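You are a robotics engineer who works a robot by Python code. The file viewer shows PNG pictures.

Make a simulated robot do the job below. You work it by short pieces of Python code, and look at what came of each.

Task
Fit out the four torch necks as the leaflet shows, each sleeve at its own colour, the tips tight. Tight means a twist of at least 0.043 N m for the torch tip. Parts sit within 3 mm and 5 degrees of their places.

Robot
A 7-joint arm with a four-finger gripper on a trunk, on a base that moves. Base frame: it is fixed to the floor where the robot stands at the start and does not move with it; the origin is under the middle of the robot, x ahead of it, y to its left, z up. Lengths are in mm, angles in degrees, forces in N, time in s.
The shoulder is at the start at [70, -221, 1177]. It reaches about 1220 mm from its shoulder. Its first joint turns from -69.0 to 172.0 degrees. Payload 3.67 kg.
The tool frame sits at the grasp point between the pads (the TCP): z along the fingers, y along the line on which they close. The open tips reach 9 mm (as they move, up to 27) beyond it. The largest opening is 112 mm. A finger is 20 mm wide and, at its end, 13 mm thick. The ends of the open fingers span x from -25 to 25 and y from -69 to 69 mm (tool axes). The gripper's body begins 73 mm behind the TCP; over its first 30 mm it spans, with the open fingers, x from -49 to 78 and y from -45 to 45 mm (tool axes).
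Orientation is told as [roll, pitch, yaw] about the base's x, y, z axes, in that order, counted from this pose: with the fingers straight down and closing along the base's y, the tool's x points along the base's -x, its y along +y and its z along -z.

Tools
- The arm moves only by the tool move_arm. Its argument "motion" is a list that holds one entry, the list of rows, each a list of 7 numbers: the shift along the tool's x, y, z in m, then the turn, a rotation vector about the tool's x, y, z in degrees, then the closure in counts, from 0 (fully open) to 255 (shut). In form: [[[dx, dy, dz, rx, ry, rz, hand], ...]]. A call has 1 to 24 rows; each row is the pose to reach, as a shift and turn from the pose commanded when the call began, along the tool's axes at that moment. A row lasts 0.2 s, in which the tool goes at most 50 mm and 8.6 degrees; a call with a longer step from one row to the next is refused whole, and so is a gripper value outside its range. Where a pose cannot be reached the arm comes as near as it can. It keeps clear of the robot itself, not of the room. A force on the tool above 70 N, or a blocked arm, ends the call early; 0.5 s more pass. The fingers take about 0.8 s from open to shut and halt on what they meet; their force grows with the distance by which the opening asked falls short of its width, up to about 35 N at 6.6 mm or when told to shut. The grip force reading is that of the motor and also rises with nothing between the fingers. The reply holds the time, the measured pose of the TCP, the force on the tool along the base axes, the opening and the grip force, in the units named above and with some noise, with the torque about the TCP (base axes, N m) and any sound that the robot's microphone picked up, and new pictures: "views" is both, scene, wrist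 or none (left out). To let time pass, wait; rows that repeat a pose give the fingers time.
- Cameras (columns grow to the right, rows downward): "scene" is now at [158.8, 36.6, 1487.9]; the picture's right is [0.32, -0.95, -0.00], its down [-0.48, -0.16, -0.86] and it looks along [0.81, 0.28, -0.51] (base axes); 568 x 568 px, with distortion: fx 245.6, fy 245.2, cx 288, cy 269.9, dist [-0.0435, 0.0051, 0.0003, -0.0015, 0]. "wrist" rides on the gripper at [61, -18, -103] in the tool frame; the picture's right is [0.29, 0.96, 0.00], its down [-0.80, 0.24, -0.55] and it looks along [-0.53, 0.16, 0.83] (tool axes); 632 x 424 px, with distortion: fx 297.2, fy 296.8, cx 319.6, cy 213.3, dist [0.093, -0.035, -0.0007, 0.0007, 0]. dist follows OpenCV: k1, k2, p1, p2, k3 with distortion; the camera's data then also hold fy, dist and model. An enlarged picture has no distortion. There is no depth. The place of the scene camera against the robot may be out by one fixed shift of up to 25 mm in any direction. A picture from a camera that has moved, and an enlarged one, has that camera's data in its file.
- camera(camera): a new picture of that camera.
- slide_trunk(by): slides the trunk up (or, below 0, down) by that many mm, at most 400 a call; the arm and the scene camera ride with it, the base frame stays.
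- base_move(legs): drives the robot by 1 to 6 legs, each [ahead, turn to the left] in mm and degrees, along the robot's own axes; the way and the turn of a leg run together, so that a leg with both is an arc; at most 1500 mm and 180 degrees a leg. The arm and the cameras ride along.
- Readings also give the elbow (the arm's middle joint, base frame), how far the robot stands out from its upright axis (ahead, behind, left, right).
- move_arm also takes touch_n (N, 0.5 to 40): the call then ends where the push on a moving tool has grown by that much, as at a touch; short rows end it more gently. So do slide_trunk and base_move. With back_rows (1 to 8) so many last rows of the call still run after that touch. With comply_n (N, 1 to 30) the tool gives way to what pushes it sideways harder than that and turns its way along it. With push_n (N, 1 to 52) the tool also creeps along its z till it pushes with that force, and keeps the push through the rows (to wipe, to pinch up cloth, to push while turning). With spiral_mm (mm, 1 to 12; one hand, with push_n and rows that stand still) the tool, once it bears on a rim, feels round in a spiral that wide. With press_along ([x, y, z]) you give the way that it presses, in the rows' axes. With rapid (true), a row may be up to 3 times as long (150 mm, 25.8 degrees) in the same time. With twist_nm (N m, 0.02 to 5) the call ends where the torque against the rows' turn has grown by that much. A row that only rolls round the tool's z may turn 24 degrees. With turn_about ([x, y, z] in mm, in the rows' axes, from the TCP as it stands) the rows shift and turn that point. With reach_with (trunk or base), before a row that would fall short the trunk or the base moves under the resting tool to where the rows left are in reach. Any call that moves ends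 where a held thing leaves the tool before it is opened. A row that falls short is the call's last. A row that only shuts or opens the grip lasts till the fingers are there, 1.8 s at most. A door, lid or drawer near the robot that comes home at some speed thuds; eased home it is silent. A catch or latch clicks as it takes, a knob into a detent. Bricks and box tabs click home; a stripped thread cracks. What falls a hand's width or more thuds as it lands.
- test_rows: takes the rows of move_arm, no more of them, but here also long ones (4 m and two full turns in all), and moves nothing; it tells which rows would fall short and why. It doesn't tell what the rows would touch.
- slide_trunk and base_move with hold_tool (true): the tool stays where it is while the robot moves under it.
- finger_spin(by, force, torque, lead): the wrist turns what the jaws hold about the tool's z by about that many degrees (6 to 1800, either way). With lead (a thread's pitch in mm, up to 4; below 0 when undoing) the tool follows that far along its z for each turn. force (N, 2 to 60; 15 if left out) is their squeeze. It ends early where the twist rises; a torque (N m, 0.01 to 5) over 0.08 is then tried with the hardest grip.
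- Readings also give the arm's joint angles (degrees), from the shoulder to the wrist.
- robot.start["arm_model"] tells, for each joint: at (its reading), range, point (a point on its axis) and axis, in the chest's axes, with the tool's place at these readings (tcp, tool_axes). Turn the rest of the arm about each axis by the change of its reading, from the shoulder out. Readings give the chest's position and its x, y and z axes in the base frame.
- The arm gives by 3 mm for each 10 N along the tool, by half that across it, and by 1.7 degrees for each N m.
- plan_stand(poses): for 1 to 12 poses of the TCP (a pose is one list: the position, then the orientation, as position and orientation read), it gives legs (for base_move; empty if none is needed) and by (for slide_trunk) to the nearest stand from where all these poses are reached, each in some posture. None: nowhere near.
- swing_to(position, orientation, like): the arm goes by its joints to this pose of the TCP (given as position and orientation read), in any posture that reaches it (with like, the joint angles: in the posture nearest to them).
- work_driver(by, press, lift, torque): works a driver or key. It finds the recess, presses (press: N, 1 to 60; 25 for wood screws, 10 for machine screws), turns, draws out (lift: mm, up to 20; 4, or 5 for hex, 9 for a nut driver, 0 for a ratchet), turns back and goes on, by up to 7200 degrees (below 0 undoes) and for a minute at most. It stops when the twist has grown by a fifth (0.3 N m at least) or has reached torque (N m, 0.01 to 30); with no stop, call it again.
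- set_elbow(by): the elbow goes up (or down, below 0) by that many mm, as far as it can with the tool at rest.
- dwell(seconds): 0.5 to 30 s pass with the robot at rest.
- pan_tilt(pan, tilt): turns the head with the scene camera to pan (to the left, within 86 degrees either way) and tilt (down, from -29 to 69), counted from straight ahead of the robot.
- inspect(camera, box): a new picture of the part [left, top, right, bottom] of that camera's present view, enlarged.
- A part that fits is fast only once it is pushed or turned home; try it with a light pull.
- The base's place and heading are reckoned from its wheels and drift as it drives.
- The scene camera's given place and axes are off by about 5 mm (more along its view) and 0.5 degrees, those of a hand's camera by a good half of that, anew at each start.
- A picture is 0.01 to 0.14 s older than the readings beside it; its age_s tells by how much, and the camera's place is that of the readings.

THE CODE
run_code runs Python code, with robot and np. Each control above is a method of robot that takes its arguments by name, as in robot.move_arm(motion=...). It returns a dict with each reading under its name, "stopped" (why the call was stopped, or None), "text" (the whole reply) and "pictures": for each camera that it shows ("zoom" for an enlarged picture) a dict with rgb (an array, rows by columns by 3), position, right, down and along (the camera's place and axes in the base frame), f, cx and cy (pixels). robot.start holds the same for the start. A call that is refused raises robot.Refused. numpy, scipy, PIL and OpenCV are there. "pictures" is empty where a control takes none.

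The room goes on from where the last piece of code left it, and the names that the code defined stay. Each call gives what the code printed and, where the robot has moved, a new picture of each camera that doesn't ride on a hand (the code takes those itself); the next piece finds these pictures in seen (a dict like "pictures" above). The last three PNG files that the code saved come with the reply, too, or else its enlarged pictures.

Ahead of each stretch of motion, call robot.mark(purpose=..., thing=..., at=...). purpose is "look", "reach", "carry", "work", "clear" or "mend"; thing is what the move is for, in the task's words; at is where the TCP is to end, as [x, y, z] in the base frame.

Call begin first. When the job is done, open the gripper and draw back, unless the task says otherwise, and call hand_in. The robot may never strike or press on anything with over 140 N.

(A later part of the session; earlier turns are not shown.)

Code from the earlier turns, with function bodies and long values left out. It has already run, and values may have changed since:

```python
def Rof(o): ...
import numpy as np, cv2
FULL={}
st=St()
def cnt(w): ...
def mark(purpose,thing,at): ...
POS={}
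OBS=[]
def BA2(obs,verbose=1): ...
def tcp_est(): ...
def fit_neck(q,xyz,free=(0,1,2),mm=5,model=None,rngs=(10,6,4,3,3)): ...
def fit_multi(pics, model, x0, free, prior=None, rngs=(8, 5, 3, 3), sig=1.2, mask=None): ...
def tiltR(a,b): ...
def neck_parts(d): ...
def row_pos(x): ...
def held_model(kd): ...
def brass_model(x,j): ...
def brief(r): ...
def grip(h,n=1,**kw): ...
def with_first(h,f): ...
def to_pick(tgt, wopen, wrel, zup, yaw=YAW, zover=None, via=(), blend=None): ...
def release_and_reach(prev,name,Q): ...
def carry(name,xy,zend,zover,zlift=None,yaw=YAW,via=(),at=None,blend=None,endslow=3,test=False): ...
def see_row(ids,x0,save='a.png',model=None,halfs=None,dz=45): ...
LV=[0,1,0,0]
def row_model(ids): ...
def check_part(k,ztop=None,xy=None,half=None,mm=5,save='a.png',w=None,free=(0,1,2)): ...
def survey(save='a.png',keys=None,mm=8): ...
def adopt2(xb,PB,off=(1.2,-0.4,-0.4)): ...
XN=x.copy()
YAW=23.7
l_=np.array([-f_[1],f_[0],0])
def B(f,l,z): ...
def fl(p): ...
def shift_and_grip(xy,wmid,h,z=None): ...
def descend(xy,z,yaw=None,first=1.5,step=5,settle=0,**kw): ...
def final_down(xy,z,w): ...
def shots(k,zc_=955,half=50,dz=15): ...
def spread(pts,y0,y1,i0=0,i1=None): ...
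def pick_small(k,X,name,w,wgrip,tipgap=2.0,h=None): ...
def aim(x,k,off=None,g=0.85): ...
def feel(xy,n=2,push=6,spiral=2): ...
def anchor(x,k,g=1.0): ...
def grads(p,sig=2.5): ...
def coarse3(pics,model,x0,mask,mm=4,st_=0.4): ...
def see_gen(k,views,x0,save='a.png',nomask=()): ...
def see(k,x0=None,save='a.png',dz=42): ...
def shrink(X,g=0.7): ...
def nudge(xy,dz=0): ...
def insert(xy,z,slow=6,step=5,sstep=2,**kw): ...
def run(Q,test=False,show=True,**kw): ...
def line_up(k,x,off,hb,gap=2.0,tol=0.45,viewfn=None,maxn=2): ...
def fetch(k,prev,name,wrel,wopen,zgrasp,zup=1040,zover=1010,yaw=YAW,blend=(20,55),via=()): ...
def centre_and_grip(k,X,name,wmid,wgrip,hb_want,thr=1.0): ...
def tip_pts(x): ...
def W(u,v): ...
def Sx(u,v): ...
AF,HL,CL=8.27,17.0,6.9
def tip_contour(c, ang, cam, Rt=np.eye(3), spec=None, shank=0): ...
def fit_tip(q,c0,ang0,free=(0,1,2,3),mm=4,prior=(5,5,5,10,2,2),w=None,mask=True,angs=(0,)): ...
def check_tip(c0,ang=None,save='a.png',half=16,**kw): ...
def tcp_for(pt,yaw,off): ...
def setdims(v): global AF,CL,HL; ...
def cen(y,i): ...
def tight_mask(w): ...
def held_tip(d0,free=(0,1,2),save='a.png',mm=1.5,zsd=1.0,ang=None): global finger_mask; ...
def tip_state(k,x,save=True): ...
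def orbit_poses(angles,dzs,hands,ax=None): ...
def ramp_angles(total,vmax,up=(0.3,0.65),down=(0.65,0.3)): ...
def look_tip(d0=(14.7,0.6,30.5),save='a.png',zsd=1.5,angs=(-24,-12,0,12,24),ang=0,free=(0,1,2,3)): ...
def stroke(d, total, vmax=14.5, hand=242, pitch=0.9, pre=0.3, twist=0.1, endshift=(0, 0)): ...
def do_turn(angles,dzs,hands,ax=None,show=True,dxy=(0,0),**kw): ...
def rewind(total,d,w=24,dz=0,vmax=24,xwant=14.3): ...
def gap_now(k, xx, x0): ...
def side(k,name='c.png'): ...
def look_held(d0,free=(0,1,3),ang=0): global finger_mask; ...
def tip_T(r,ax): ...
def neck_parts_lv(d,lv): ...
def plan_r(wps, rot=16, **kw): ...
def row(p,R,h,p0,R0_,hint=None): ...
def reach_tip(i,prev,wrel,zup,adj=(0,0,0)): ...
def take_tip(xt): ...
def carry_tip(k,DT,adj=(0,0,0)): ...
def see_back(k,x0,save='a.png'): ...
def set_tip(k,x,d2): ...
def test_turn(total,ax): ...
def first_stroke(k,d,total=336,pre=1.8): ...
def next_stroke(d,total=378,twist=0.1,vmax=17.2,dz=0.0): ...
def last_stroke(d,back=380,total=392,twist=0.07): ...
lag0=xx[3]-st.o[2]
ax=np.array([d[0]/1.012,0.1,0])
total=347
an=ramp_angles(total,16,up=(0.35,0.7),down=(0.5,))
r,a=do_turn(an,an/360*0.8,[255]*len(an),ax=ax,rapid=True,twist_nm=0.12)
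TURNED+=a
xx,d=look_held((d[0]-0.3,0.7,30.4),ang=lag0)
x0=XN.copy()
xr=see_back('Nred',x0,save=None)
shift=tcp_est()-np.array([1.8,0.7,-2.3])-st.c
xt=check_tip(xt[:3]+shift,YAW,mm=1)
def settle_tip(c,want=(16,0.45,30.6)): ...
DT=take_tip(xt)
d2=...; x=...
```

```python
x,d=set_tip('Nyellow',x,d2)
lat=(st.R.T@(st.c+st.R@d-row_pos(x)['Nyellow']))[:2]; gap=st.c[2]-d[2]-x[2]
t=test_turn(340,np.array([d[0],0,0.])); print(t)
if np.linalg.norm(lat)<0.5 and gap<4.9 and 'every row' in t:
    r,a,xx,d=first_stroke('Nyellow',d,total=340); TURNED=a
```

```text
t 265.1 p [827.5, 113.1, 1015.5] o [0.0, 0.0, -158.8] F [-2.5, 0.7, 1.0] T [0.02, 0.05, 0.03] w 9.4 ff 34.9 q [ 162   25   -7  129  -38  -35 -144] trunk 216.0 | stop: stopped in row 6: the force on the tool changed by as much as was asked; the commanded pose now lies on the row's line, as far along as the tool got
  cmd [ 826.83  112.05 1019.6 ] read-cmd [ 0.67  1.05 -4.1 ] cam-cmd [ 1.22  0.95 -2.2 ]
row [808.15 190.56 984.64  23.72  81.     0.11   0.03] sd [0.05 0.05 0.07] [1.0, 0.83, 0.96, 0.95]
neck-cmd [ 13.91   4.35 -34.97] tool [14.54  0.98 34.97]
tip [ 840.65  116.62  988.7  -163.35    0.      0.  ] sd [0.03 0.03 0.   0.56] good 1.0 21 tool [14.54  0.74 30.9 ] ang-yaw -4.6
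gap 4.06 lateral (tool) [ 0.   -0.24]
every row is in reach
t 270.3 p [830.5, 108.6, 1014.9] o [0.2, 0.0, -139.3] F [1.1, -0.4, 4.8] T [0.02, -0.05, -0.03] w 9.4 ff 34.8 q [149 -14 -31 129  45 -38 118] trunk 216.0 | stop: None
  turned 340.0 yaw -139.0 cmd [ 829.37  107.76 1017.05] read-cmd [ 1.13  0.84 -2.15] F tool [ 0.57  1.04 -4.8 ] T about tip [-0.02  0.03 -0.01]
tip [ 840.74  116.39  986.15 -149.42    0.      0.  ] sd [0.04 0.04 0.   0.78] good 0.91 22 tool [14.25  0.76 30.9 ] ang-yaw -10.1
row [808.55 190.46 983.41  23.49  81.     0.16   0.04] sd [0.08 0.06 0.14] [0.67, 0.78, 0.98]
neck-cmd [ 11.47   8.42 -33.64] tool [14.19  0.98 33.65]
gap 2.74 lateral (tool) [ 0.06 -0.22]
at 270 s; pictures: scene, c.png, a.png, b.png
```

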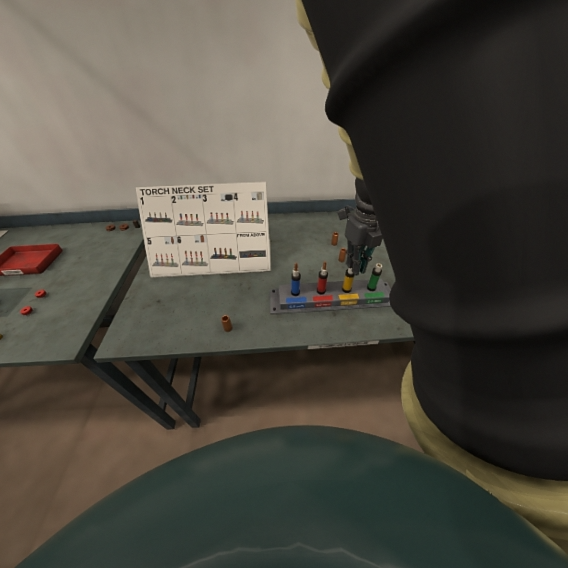

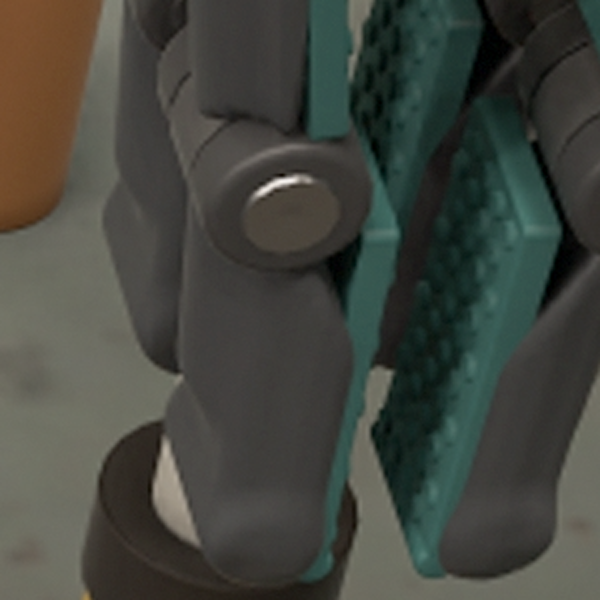

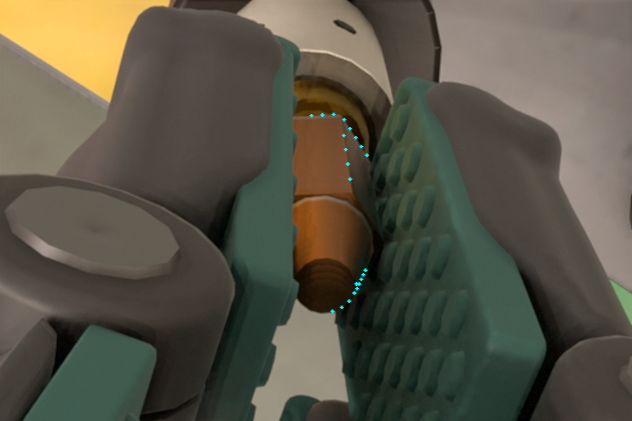

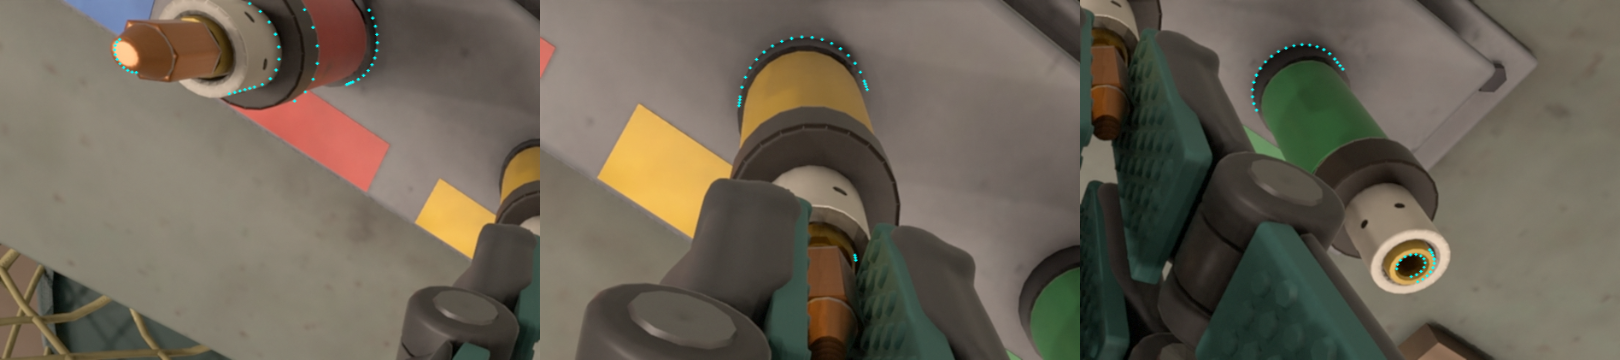

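```python
def next_stroke(d,back,total,twist=0.12,vmax=17.2,dz=0.0):
    t=test_turn(-back,np.array([d[0],0,0.]))
    if 'every row' not in t: print(t); return None
    r,a=rewind(back,d,dz=dz,vmax=25)
    xx,d=look_tip((14.3,0.6,30.3)); lag0=(xx[3]-st.o[2])
    t=test_turn(total,np.array([d[0],0,0.]))
    if 'every row' not in t or abs(d[1]-0.6)>3: print(t); return None
    (r,a),ax=stroke(d,total,vmax=vmax,hand=255,pitch=1.0,pre=0.0,twist=twist)
    xx,d=look_held((d[0]-0.3,0.7,30.4),ang=lag0); slip=(xx[3]-st.o[2]-lag0+10)%60-10; print('   slip (mod 60)',round(slip,1))
    return r,a,xx,d
for n,(bk,tot) in enumerate([(370,378),(374,378),(374,376)]):
    out=next_stroke(d,bk,tot,dz=-1.2 if n==0 else -0.3)
    if out is None: break
    r,a,xx,d=out; TURNED+=a
    if r['stopped']: break
print(TURNED)
x0=XN.copy(); x0[:3]+=xx[:3]-[0,0,0.5]-row_pos(x0)['Nyellow']
xr=see_back('Nyellow',x0,save='b.png'); print('gap',round(xx[2]-xr[2],2))
```

```text
t 275.0 p [832.1, 105.8, 1013.3] o [-0.1, -0.1, -128.9] F [-0.6, 0.3, 0.2] T [-0.05, 0.03, 0.0] w 24.1 ff 0.2 q [ 160   57   13  128  -70  -64 -149] trunk 215.0 | stop: None
  turned -370.0 yaw 231.0 cmd [ 831.08  106.   1018.25] read-cmd [ 1.02 -0.2  -4.95] F tool [-0.14 -0.66 -0.2 ] T about tip [-0.06  0.02 -0.01]
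tip [ 841.19  117.24  989.38 -151.15    0.      0.  ] sd [0.03 0.11 0.28 0.44] good 0.97 67 tool [15.14  0.85 28.84] ang-yaw -22.2
gripped w 9.7 ff 34.9 F [-1.73  0.24 -0.5 ]
t 281.3 p [827.5, 109.6, 1013.3] o [0.0, 0.1, -147.3] F [0.8, -1.1, -0.2] T [-0.05, 0.01, 0.0] w 9.2 ff 34.7 q [149 -13 -30 129  44 -38 128] trunk 215.0 | stop: None
  turned 378.0 yaw -147.0 cmd [ 827.98  109.5  1018.53] read-cmd [-0.48  0.1  -5.23] F tool [0.08 1.36 0.2 ] T about tip [-0.02  0.03  0.02]
tip [ 840.98  117.    988.15 -163.35    0.      0.  ] sd [0.04 0.04 0.   0.9 ] good 0.91 22 tool [14.94  0.72 30.4 ] ang-yaw -16.0
   slip (mod 60) 6.2
t 285.8 p [832.7, 107.7, 1014.2] o [-0.1, 0.0, -132.9] F [1.3, 0.1, -0.3] T [-0.02, -0.02, 0.0] w 24.1 ff 0.0 q [ 160   58   14  128  -71  -65 -144] trunk 215.0 | stop: None
  turned -374.0 yaw 227.0 cmd [ 830.71  107.19 1018.83] read-cmd [ 1.99  0.51 -4.63] F tool [0.96 0.88 0.3 ] T about tip [-0.02  0.01  0.01]
tip [ 840.47  117.11  988.81 -104.75    0.      0.  ] sd [0.05 0.13 0.31 0.65] good 0.97 66 tool [13.91  0.45 30.02] ang-yaw 28.2
gripped w 9.6 ff 35.0 F [ 0.51 -0.48  0.1 ]
t 293.3 p [828.1, 111.7, 1013.4] o [0.0, 0.1, -151.2] F [-1.1, -0.1, 0.4] T [-0.06, 0.02, -0.01] w 9.6 ff 34.2 q [149 -14 -30 129  44 -38 131] trunk 215.0 | stop: None
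  turned 378.0 yaw -151.0 cmd [ 828.09  110.6  1017.78] read-cmd [ 0.01  1.1  -4.38] F tool [-1.01 -0.44 -0.4 ] T about tip [-0.06  0.   -0.02]
tip [ 841.25  117.24  987.4  -120.12    0.      0.  ] sd [0.03 0.03 0.   1.06] good 1.0 24 tool [14.68  0.52 30.4 ] ang-yaw -28.9
   slip (mod 60) 2.9
t 297.9 p [832.8, 109.6, 1014.8] o [-0.3, 0.0, -136.8] F [0.6, -0.4, -0.2] T [0.04, 0.0, 0.04] w 24.3 ff 0.2 q [ 159   58   14  128  -71  -65 -140] trunk 215.0 | stop: None
  turned -374.0 yaw 223.0 cmd [ 830.42  107.99 1018.08] read-cmd [ 2.38  1.61 -3.28] F tool [0.16 0.7  0.2 ] T about tip [0.05 0.01 0.05]
tip [ 840.41  116.81  987.14 -118.22    0.      0.  ] sd [0.06 0.12 0.31 0.69] good 0.94 54 tool [13.32  0.56 30.93] ang-yaw 18.6
gripped w 9.7 ff 34.4 F [ 0.38  0.76 -0.4 ]
t 305.1 p [829.5, 111.2, 1011.6] o [0.0, -0.2, -150.5] F [-0.9, -1.7, 0.0] T [-0.03, 0.01, 0.0] w 9.7 ff 35.1 q [150 -13 -29 128  43 -37 132] trunk 215.0 | stop: stopped in row 24: the torque grew by the amount asked; the commanded pose is now the measured one
  turned 373.6 yaw -150.6 cmd [ 828.6   110.52 1017.04] read-cmd [ 0.9   0.68 -5.44] F tool [-1.62  1.04  0.01] T about tip [ 0.01 -0.01  0.01]
tip [ 841.26  117.13  986.59 -103.75    0.      0.  ] sd [0.03 0.04 0.   0.61] good 0.91 33 tool [14.38  0.47 30.4 ] ang-yaw -13.2
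   slip (mod 60) 28.2
1469.6
row [808.76 190.62 985.44  23.61  81.     0.2    0.01] sd [0.09 0.09 0.13] [0.73, 0.95, 1.0]
neck-cmd [ 12.6    5.88 -31.6 ] tool [13.98  1.09 31.55]
gap 1.15
at 305 s; pictures: scene, a.png, b.png
```

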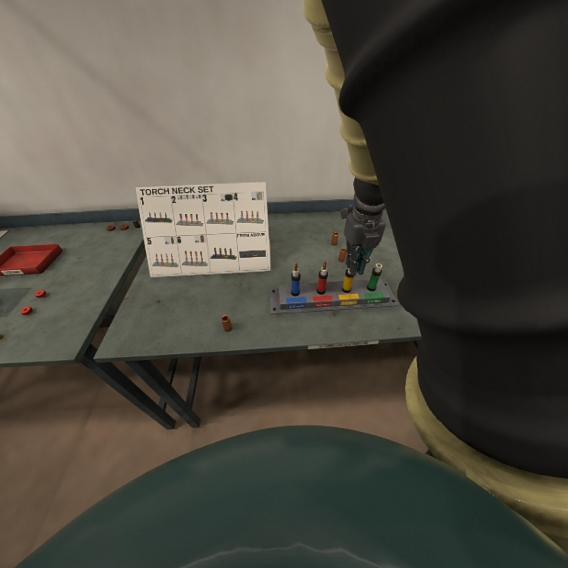

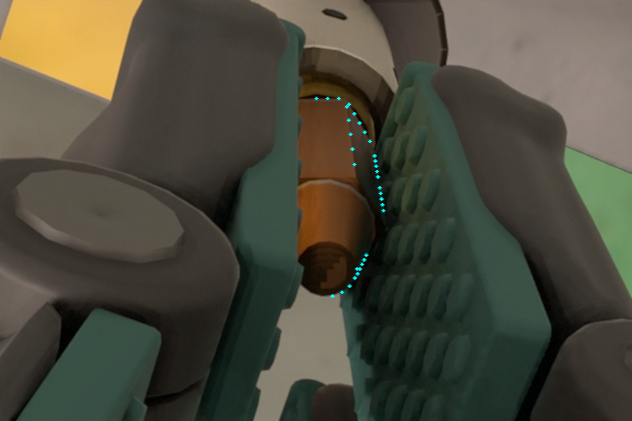

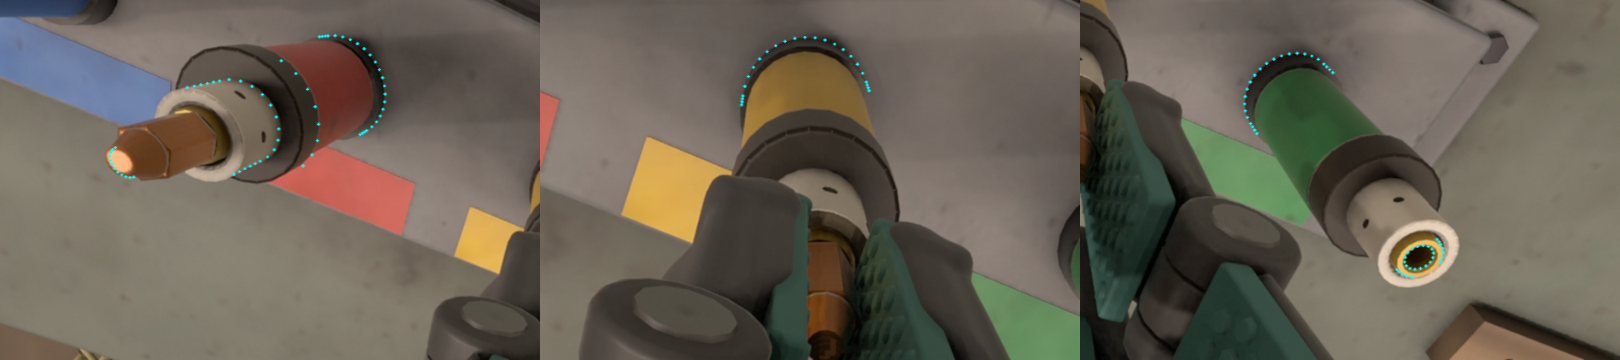

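```python
LV[2]=4
st.co=st.o.copy(); XN[:3]=[808.8,191.3,983.0]; NP=row_pos(XN)
anchor(xr,'Nyellow',0.9)
POS['tip3']=np.array([916.1,-224.3,863.7+HL+CL])-50.2*l_
xt=reach_tip(3,'torch tip',24,1062)
s=side('Nyellow','b.png')
```

```text
anchor [ 0.18  0.74 -2.44]
[[804.0, -231.0, 1015.0, -150.0], [804.0, -231.0, 1030.0, -150.0], [802.0, -251.0, 1060.0, -142.0], [798.0, -288.0, 1057.0, -127.0], [794.0, -326.0, 1054.0, -112.0], [790.0, -363.0, 1051.0, -96.0], [786.0, -401.0, 1048.0, -81.0], [783.0, -438.0, 1045.0, -65.0], [779.0, -476.0, 1042.0, -50.0], [775.0, -513.0, 1039.0, -34.0], [771.0, -551.0, 1036.0, -19.0], [767.0, -588.0, 1032.0, -3.0], [764.0, -619.0, 1011.0, 12.0], [764.0, -624.0, 967.0, 21.0], [764.0, -624.0, 929.0, 24.0], [764.0, -624.0, 906.0, 24.0], [764.0, -624.0, 899.0, 24.0]]
test: every row is in reach
t 305.6 p [829.9, 111.0, 1011.3] o [0.0, -0.2, -150.5] F [0.4, 0.6, 0.7] T [-0.01, 0.0, 0.0] w 24.4 ff 0.0 q [149 -13 -29 128  43 -37 132] trunk 215.0 | stop: None mean force: [-0.54, 0.15, 0.56]
t 309.2 p [949.6, -264.3, 896.0] o [0.4, -0.2, 23.8] F [-0.1, -0.1, 0.4] T [0.01, 0.01, 0.0] w 28.0 ff 0.2 q [157  37 -49 112 -10 -26 -34] trunk 215.0 | stop: None
  cmd [ 950.17 -264.6   898.7 ] read-cmd [-0.57  0.3  -2.7 ] cam-cmd [-0.63 -0.35 -2.25]
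tip [ 938.44 -270.13  864.6    23.47    0.      0.  ] sd [0.07 0.07 0.24 0.39] good 0.94 69 tool [13.09 -0.56 34.05] ang-yaw -0.3
at 309 s; pictures: scene, a.png, b.png
```

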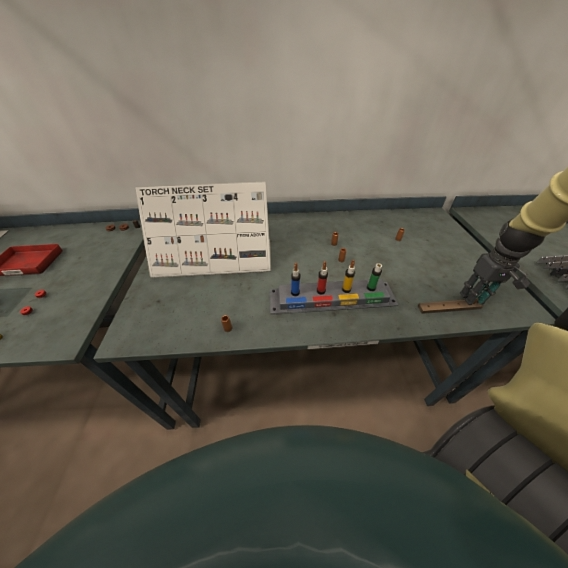

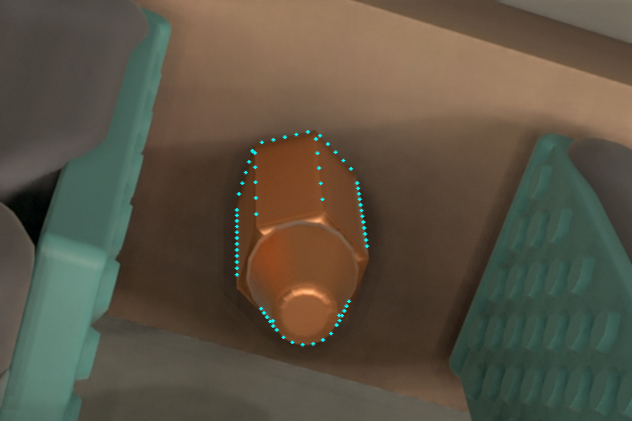

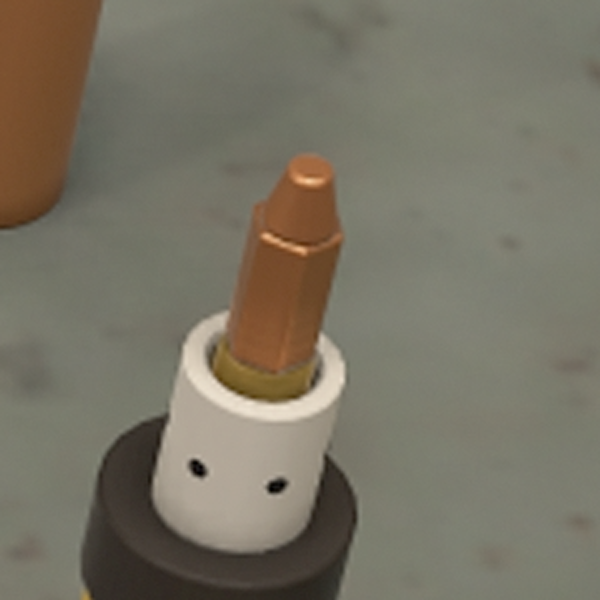

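```python
st.co[:2]=[0.25,-0.1]
YS=192.0
DT=take_tip(xt)
if DT is not None and 8.5<st.r['grip_width']<10.5:
    carry_tip('Ngreen',DT,adj=np.array([0.5,0.8,0.3]))
    st.held=(DT[0],4.8,6,36)
    x=see_back('Ngreen',XN)
    x2,d2=held_tip(DT,free=(0,1,3),save='b.png')
```

```text
t 310.1 p [951.5, -265.3, 891.9] o [-0.2, -0.1, 23.8] F [0.1, -0.4, -0.4] T [-0.01, -0.01, -0.01] w 22.0 ff 0.0 q [157  37 -48 112 -10 -25 -34] trunk 215.0 | stop: None
  cmd [ 952.25 -264.61  895.2 ] read-cmd [-0.75 -0.69 -3.3 ] cam-cmd [-0.43  1.2  -3.65]
tip [ 938.04 -270.07  864.95   23.54    0.      0.  ] sd [0.07 0.07 0.23 0.4 ] good 0.97 69 tool [15.26  0.85 30.23] ang-yaw -0.3
t 310.6 p [952.5, -264.6, 892.0] o [-0.1, -0.1, 23.7] F [-0.5, 0.8, 0.6] T [0.02, 0.0, 0.02] w 9.6 ff 35.1 q [157  37 -48 112 -10 -25 -34] trunk 215.0 | stop: None mean force: [0.09, -0.05, 0.15]
tip [ 937.71 -270.48  864.95   23.28    0.      0.  ] sd [0.03 0.04 0.   0.61] good 0.89 36 tool [15.73  0.53 30.23] ang-yaw -0.4
test: every row is in reach
t 314.2 p [857.1, 41.5, 1021.1] o [0.1, 0.0, -167.8] F [-0.6, -0.1, -0.4] T [-0.02, 0.02, -0.02] w 9.6 ff 34.7 q [ 165   24  -17  127  -32  -34 -150] trunk 215.0 | stop: None
  cmd [ 858.97   41.03 1025.03] read-cmd [-1.87  0.47 -3.93] cam-cmd [-1.86  1.9  -3.59]
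row [809.38 191.71 985.04  23.76  81.     0.26  -0.11] sd [0.08 0.05 0.14] [0.78, 0.83, 0.89]
neck-cmd [ 15.68   2.41 -39.98] tool [15.84  0.88 39.99]
tip [ 874.54   43.86  994.8  -172.61    0.      0.  ] sd [0.03 0.03 0.   0.75] good 0.91 34 tool [15.82  0.47 30.23] ang-yaw -4.8
at 314 s; pictures: scene, c.png, a.png, b.png
```

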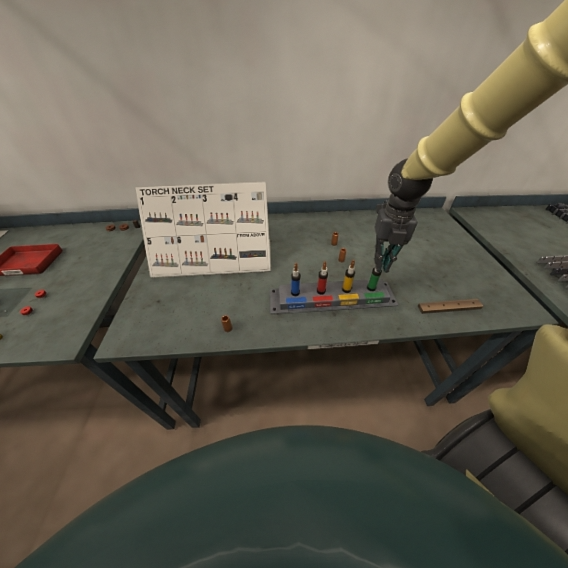

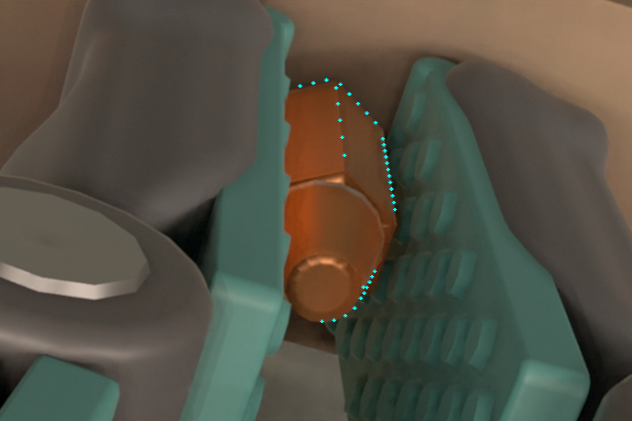

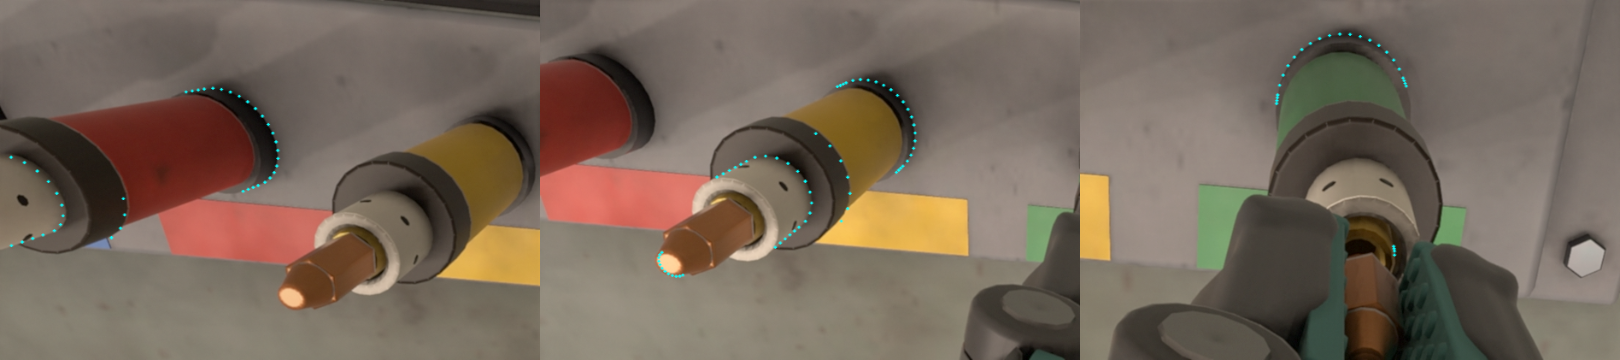

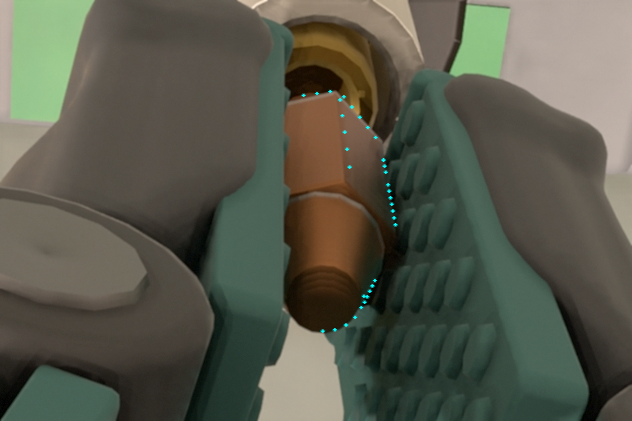

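```python
x,d=set_tip('Ngreen',x,d2+[0,0.35,0])
lat=(st.R.T@(st.c+st.R@d-row_pos(x)['Ngreen']))[:2]+[0,0.3]; gap=st.c[2]-d[2]-x[2]
t=test_turn(345,np.array([d[0],0,0.])); print(t,lat,gap)
if np.linalg.norm(lat)<0.5 and gap<4.9 and 'every row' in t:
    r,a,xx,d=first_stroke('Ngreen',d,total=345); TURNED=a
```

```text
t 315.7 p [858.4, 41.7, 1015.9] o [0.0, 0.0, -167.8] F [-1.4, 1.9, 0.1] T [0.05, 0.02, 0.02] w 9.6 ff 34.9 q [ 164   24  -17  127  -32  -34 -150] trunk 215.0 | stop: stopped in row 5: the force on the tool changed by as much as was asked; the commanded pose now lies on the row's line, as far along as the tool got
  cmd [ 859.01   40.93 1019.51] read-cmd [-0.61  0.77 -3.61] cam-cmd [-0.34  1.27 -3.9 ]
row [808.94 191.63 984.96  23.77  81.     0.26  -0.07] sd [0.11 0.07 0.18] [0.86, 0.83, 0.96]
neck-cmd [ 15.22   2.43 -34.55] tool [15.39  0.84 34.55]
tip [ 874.28   43.6   989.28 -171.07    0.      0.  ] sd [0.02 0.02 0.   0.44] good 0.89 35 tool [15.49  0.62 30.23] ang-yaw -3.3
gap 4.32 lateral (tool) [ 0.1  -0.22]
every row is in reach [0.1  0.08] 4.320345883058508
t 321.3 p [860.3, 37.5, 1015.3] o [0.0, 0.3, -153.1] F [-2.7, 3.7, 6.5] T [0.08, -0.05, 0.06] w 9.6 ff 34.6 q [143 -13 -42 128  52 -43 118] trunk 215.0 | stop: None
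  turned 345.0 yaw -153.0 cmd [ 860.32   37.16 1016.94] read-cmd [-0.02  0.34 -1.64] F tool [-0.7  -4.52 -6.5 ] T about tip [-0.05 -0.02 -0.01]
tip [ 874.48   43.57  986.8  -157.51    0.      0.  ] sd [0.03 0.03 0.   0.63] good 0.83 35 tool [15.37  0.69 30.23] ang-yaw -4.4
row [809.42 191.84 983.76  23.67  81.     0.26   0.01] sd [0.19 0.11 0.45] [0.82, 0.87]
neck-cmd [ 14.13   6.31 -33.19] tool [15.29  0.76 33.27]
gap 3.04 lateral (tool) [ 0.09 -0.08]
at 321 s; pictures: scene, c.png, a.png, b.png
```

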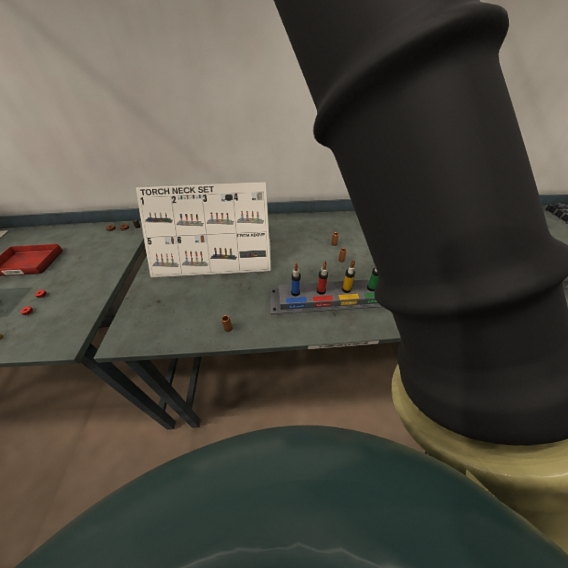

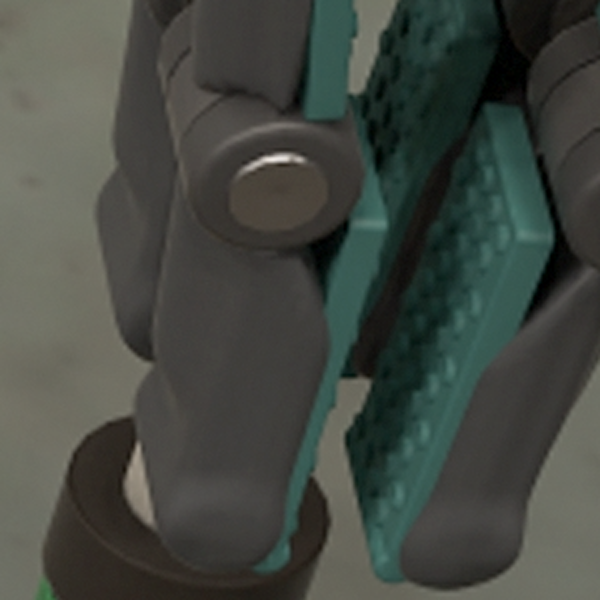

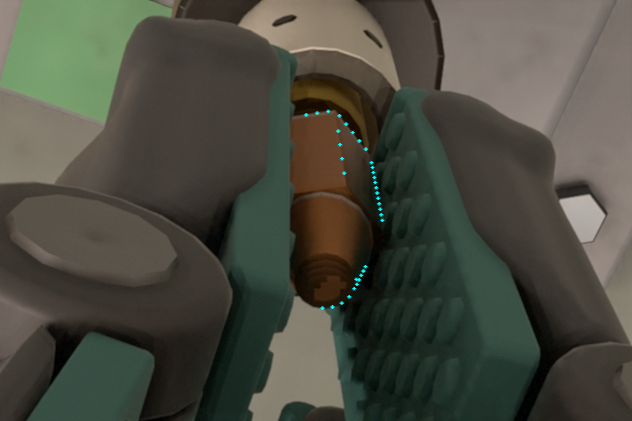

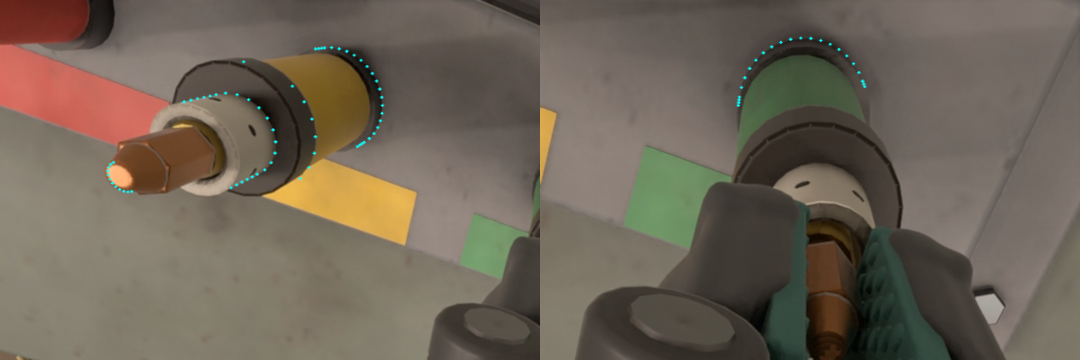

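```python
for n,(bk,tot) in enumerate([(372,378),(376,378),(376,378)]):
    out=next_stroke(d,bk,tot,dz=-1.6 if n==0 else -0.3)
    if out is None: break
    r,a,xx,d=out; TURNED+=a
    if r['stopped']: break
print(TURNED)
x0=XN.copy(); x0[:3]+=xx[:3]-[0,0,0.5]-row_pos(x0)['Ngreen']
xr=see_back('Ngreen',x0,save='b.png'); print('gap',round(xx[2]-xr[2],2))
```

```text
t 326.1 p [862.5, 35.0, 1013.8] o [0.0, 0.0, -140.9] F [-1.0, 0.3, 0.5] T [0.01, -0.01, -0.03] w 23.7 ff 0.0 q [ 170   42  -10  127  -57  -48 -156] trunk 215.0 | stop: None
  turned -372.0 yaw 219.0 cmd [ 862.86   35.16 1018.54] read-cmd [-0.36 -0.16 -4.74] F tool [-0.59 -0.86 -0.5 ] T about tip [-0.   -0.03 -0.04]
tip [ 873.84   44.13  989.23 -160.11    0.      0.  ] sd [0.06 0.11 0.28 0.61] good 0.94 69 tool [14.17 -0.04 29.31] ang-yaw -19.2
gripped w 9.6 ff 35.2 F [ 0.09 -2.64  0.21]
t 332.4 p [860.3, 38.3, 1013.0] o [0.0, -0.2, -159.2] F [-0.8, 0.6, 0.6] T [-0.02, -0.01, 0.0] w 9.1 ff 34.6 q [144 -13 -42 127  51 -43 125] trunk 215.0 | stop: None
  turned 378.0 yaw -159.0 cmd [ 860.42   39.31 1018.45] read-cmd [-0.12 -1.01 -5.45] F tool [-0.54 -0.84 -0.6 ] T about tip [-0.04 -0.02 -0.01]
tip [ 873.65   43.49  988.   -172.88    0.      0.  ] sd [0.04 0.04 0.   0.81] good 0.86 21 tool [13.96  0.79 30.4 ] ang-yaw -13.7
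   slip (mod 60) 5.5
t 337.0 p [862.8, 34.6, 1015.4] o [0.3, 0.1, -142.6] F [-0.8, 0.5, -0.6] T [-0.01, 0.0, 0.01] w 24.2 ff 0.0 q [ 170   42  -10  127  -57  -48 -154] trunk 215.0 | stop: None
  turned -376.0 yaw 217.0 cmd [ 861.98   35.74 1018.75] read-cmd [ 0.82 -1.14 -3.35] F tool [-0.33 -0.89  0.59] T about tip [-0.02 -0.02 -0.  ]
tip [ 872.94   45.32  987.69 -115.03    0.      0.  ] sd [0.06 0.11 0.31 0.55] good 0.94 67 tool [14.47 -1.11 31.07] ang-yaw 27.6
gripped w 9.6 ff 34.8 F [-0.85  1.12 -0.8 ]
t 344.0 p [857.9, 40.6, 1013.4] o [0.5, 0.0, -161.2] F [2.1, 0.2, 1.3] T [-0.06, -0.02, -0.01] w 9.6 ff 35.0 q [144 -13 -41 128  51 -42 127] trunk 215.0 | stop: None
  turned 378.0 yaw -161.0 cmd [ 859.18   40.65 1017.69] read-cmd [-1.28 -0.05 -4.29] F tool [ 2.05  0.5  -1.3 ] T about tip [-0.07  0.04 -0.  ]
tip [ 873.37   44.76  987.3  -132.09    0.      0.  ] sd [0.03 0.03 0.   0.87] good 1.0 26 tool [14.75  0.42 30.4 ] ang-yaw 29.1
   slip (mod 60) 1.5
t 348.5 p [861.5, 37.4, 1013.9] o [0.3, 0.1, -144.9] F [-0.5, 1.0, 0.4] T [-0.03, -0.02, -0.01] w 24.4 ff 0.1 q [ 170   43  -10  127  -58  -48 -151] trunk 215.0 | stop: None
  turned -376.0 yaw 215.0 cmd [ 861.37   37.29 1017.99] read-cmd [ 0.13  0.11 -4.09] F tool [ 0.17 -1.1  -0.41] T about tip [-0.06 -0.03 -0.03]
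tip [ 874.24   43.76  986.63 -129.31    0.      0.  ] sd [0.07 0.12 0.33 0.76] good 0.92 62 tool [14.2   1.94 31.39] ang-yaw 15.6
gripped w 9.2 ff 35.3 F [-0.84  0.15 -0.6 ]
t 355.5 p [860.9, 41.4, 1011.2] o [0.3, 0.4, -162.6] F [3.1, -1.9, -0.4] T [0.0, -0.05, 0.06] w 9.7 ff 34.8 q [143 -13 -42 128  52 -43 128] trunk 215.0 | stop: None
  turned 378.0 yaw -163.0 cmd [ 860.01   40.48 1016.23] read-cmd [ 0.89  0.92 -5.03] F tool [2.39 2.74 0.43] T about tip [0.04 0.01 0.1 ]
tip [ 873.39   44.01  985.93 -171.29    0.      0.  ] sd [0.03 0.04 0.   0.58] good 0.97 33 tool [13.61  0.47 30.4 ] ang-yaw -8.7
   slip (mod 60) 35.7
1479.0
row [808.19 191.87 984.85  23.72  81.     0.07  -0.11] sd [0.1  0.06 0.17] [0.85, 0.83, 0.92]
neck-cmd [ 13.36   3.09 -31.38] tool [13.45  0.88 31.48]
gap 1.09
at 355 s; pictures: scene, a.png, b.png
```

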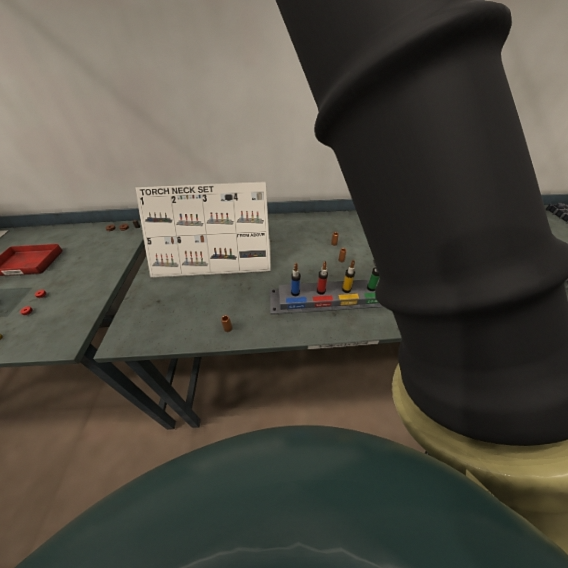

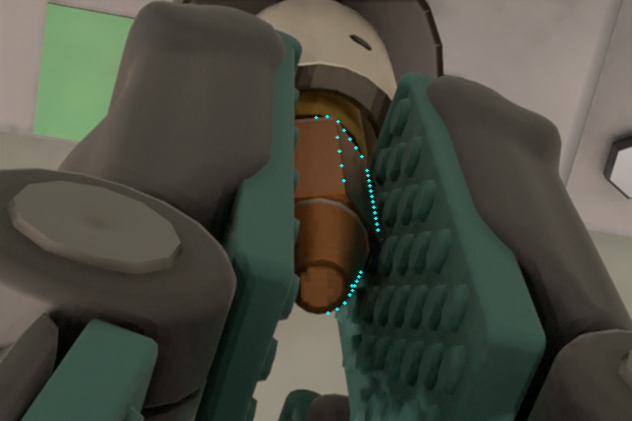

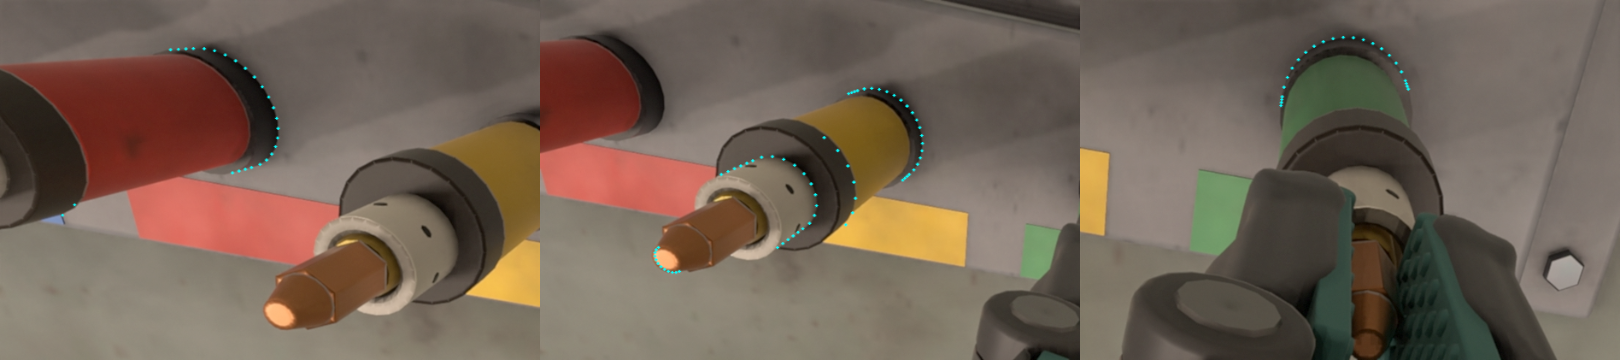

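```python
LV[3]=4
XN[:3]=[809.3,192.3,982.5]; NP=row_pos(XN)
anchor(xr,'Ngreen',0.9); st.co[:2]=[0.15,0.15]; st.co[2]=0.5*(st.co[2]+st.o[2])
xb,PB=BA2([o for o in OBS],1)
for k in ['nozA','nozB','nozC','nozD']: POS[k]=PB[k]+[0.3,-0.3,0]; print(k,POS[k])
tgt=np.r_[POS['nozD'][:2],892]
pts=[np.r_[st.c[:2],1062],np.r_[tgt[:2],1025],np.r_[tgt[:2],950],tgt]; yw=[st.co[2],0,12,12]
Q=with_first(cnt(24),lambda:plan_r([(p,y,cnt(w)) for p,y,w in zip(pts,yw,[26,46,46,46])],blend=[20,55,5],endslow=3)); t=run(Q,test=True)
if 'every row' in t:
    st.held=None; mark('clear','torch tip',st.c); grip(Q[0][6]); mark('reach','nozzle',tgt); run(Q[1:],rapid=True)
    X=check_part('nozD',ztop=901.5,mm=7)
    s=side('Ngreen','b.png')
```

```text
anchor [ 1.1   0.42 -2.35]
wrist [-0.4  -0.02  1.62  0.01  0.17  0.06] sd [0.34 0.37 0.75 0.13 0.09 0.09]
scene [ 1.34 10.08 -1.06  0.4  -0.24 -0.13]
ZT,ZN,scale [850.1  982.67  -0.41] [0.83 0.93 0.22] cost 19.4
nozA [1017.51  160.96  900.33]
nozB [1105.75  207.03  900.84]
nozC [613.83 413.37 900.39]
nozD [1226.    -40.13  900.84]
test: every row is in reach
t 356.2 p [861.1, 41.5, 1013.0] o [0.1, 0.0, -163.1] F [-0.1, 0.3, 0.1] T [-0.01, -0.04, -0.02] w 24.0 ff 0.0 q [143 -13 -42 127  52 -43 128] trunk 215.0 | stop: None mean force: [0.59, -0.35, 0.28]
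t 360.6 p [1223.8, -42.9, 891.2] o [0.0, 0.1, 12.0] F [0.2, -0.7, -0.4] T [-0.01, -0.03, 0.02] w 45.3 ff 0.1 q [127  38 -12  70 -15 -50  -1] trunk 215.0 | stop: None
  cmd [1226.    -40.13  892.  ] read-cmd [-2.2  -2.77 -0.8 ] cam-cmd [-1.34 -3.   -0.3 ]
nozD [1228.75  -36.97  900.39] tilt [0. 0.] sd [0.12 0.08 0.19] good 0.82 tool [-3.34  2.52 -8.39] bottom z 849.65
at 361 s; pictures: scene, a.png, b.png
```

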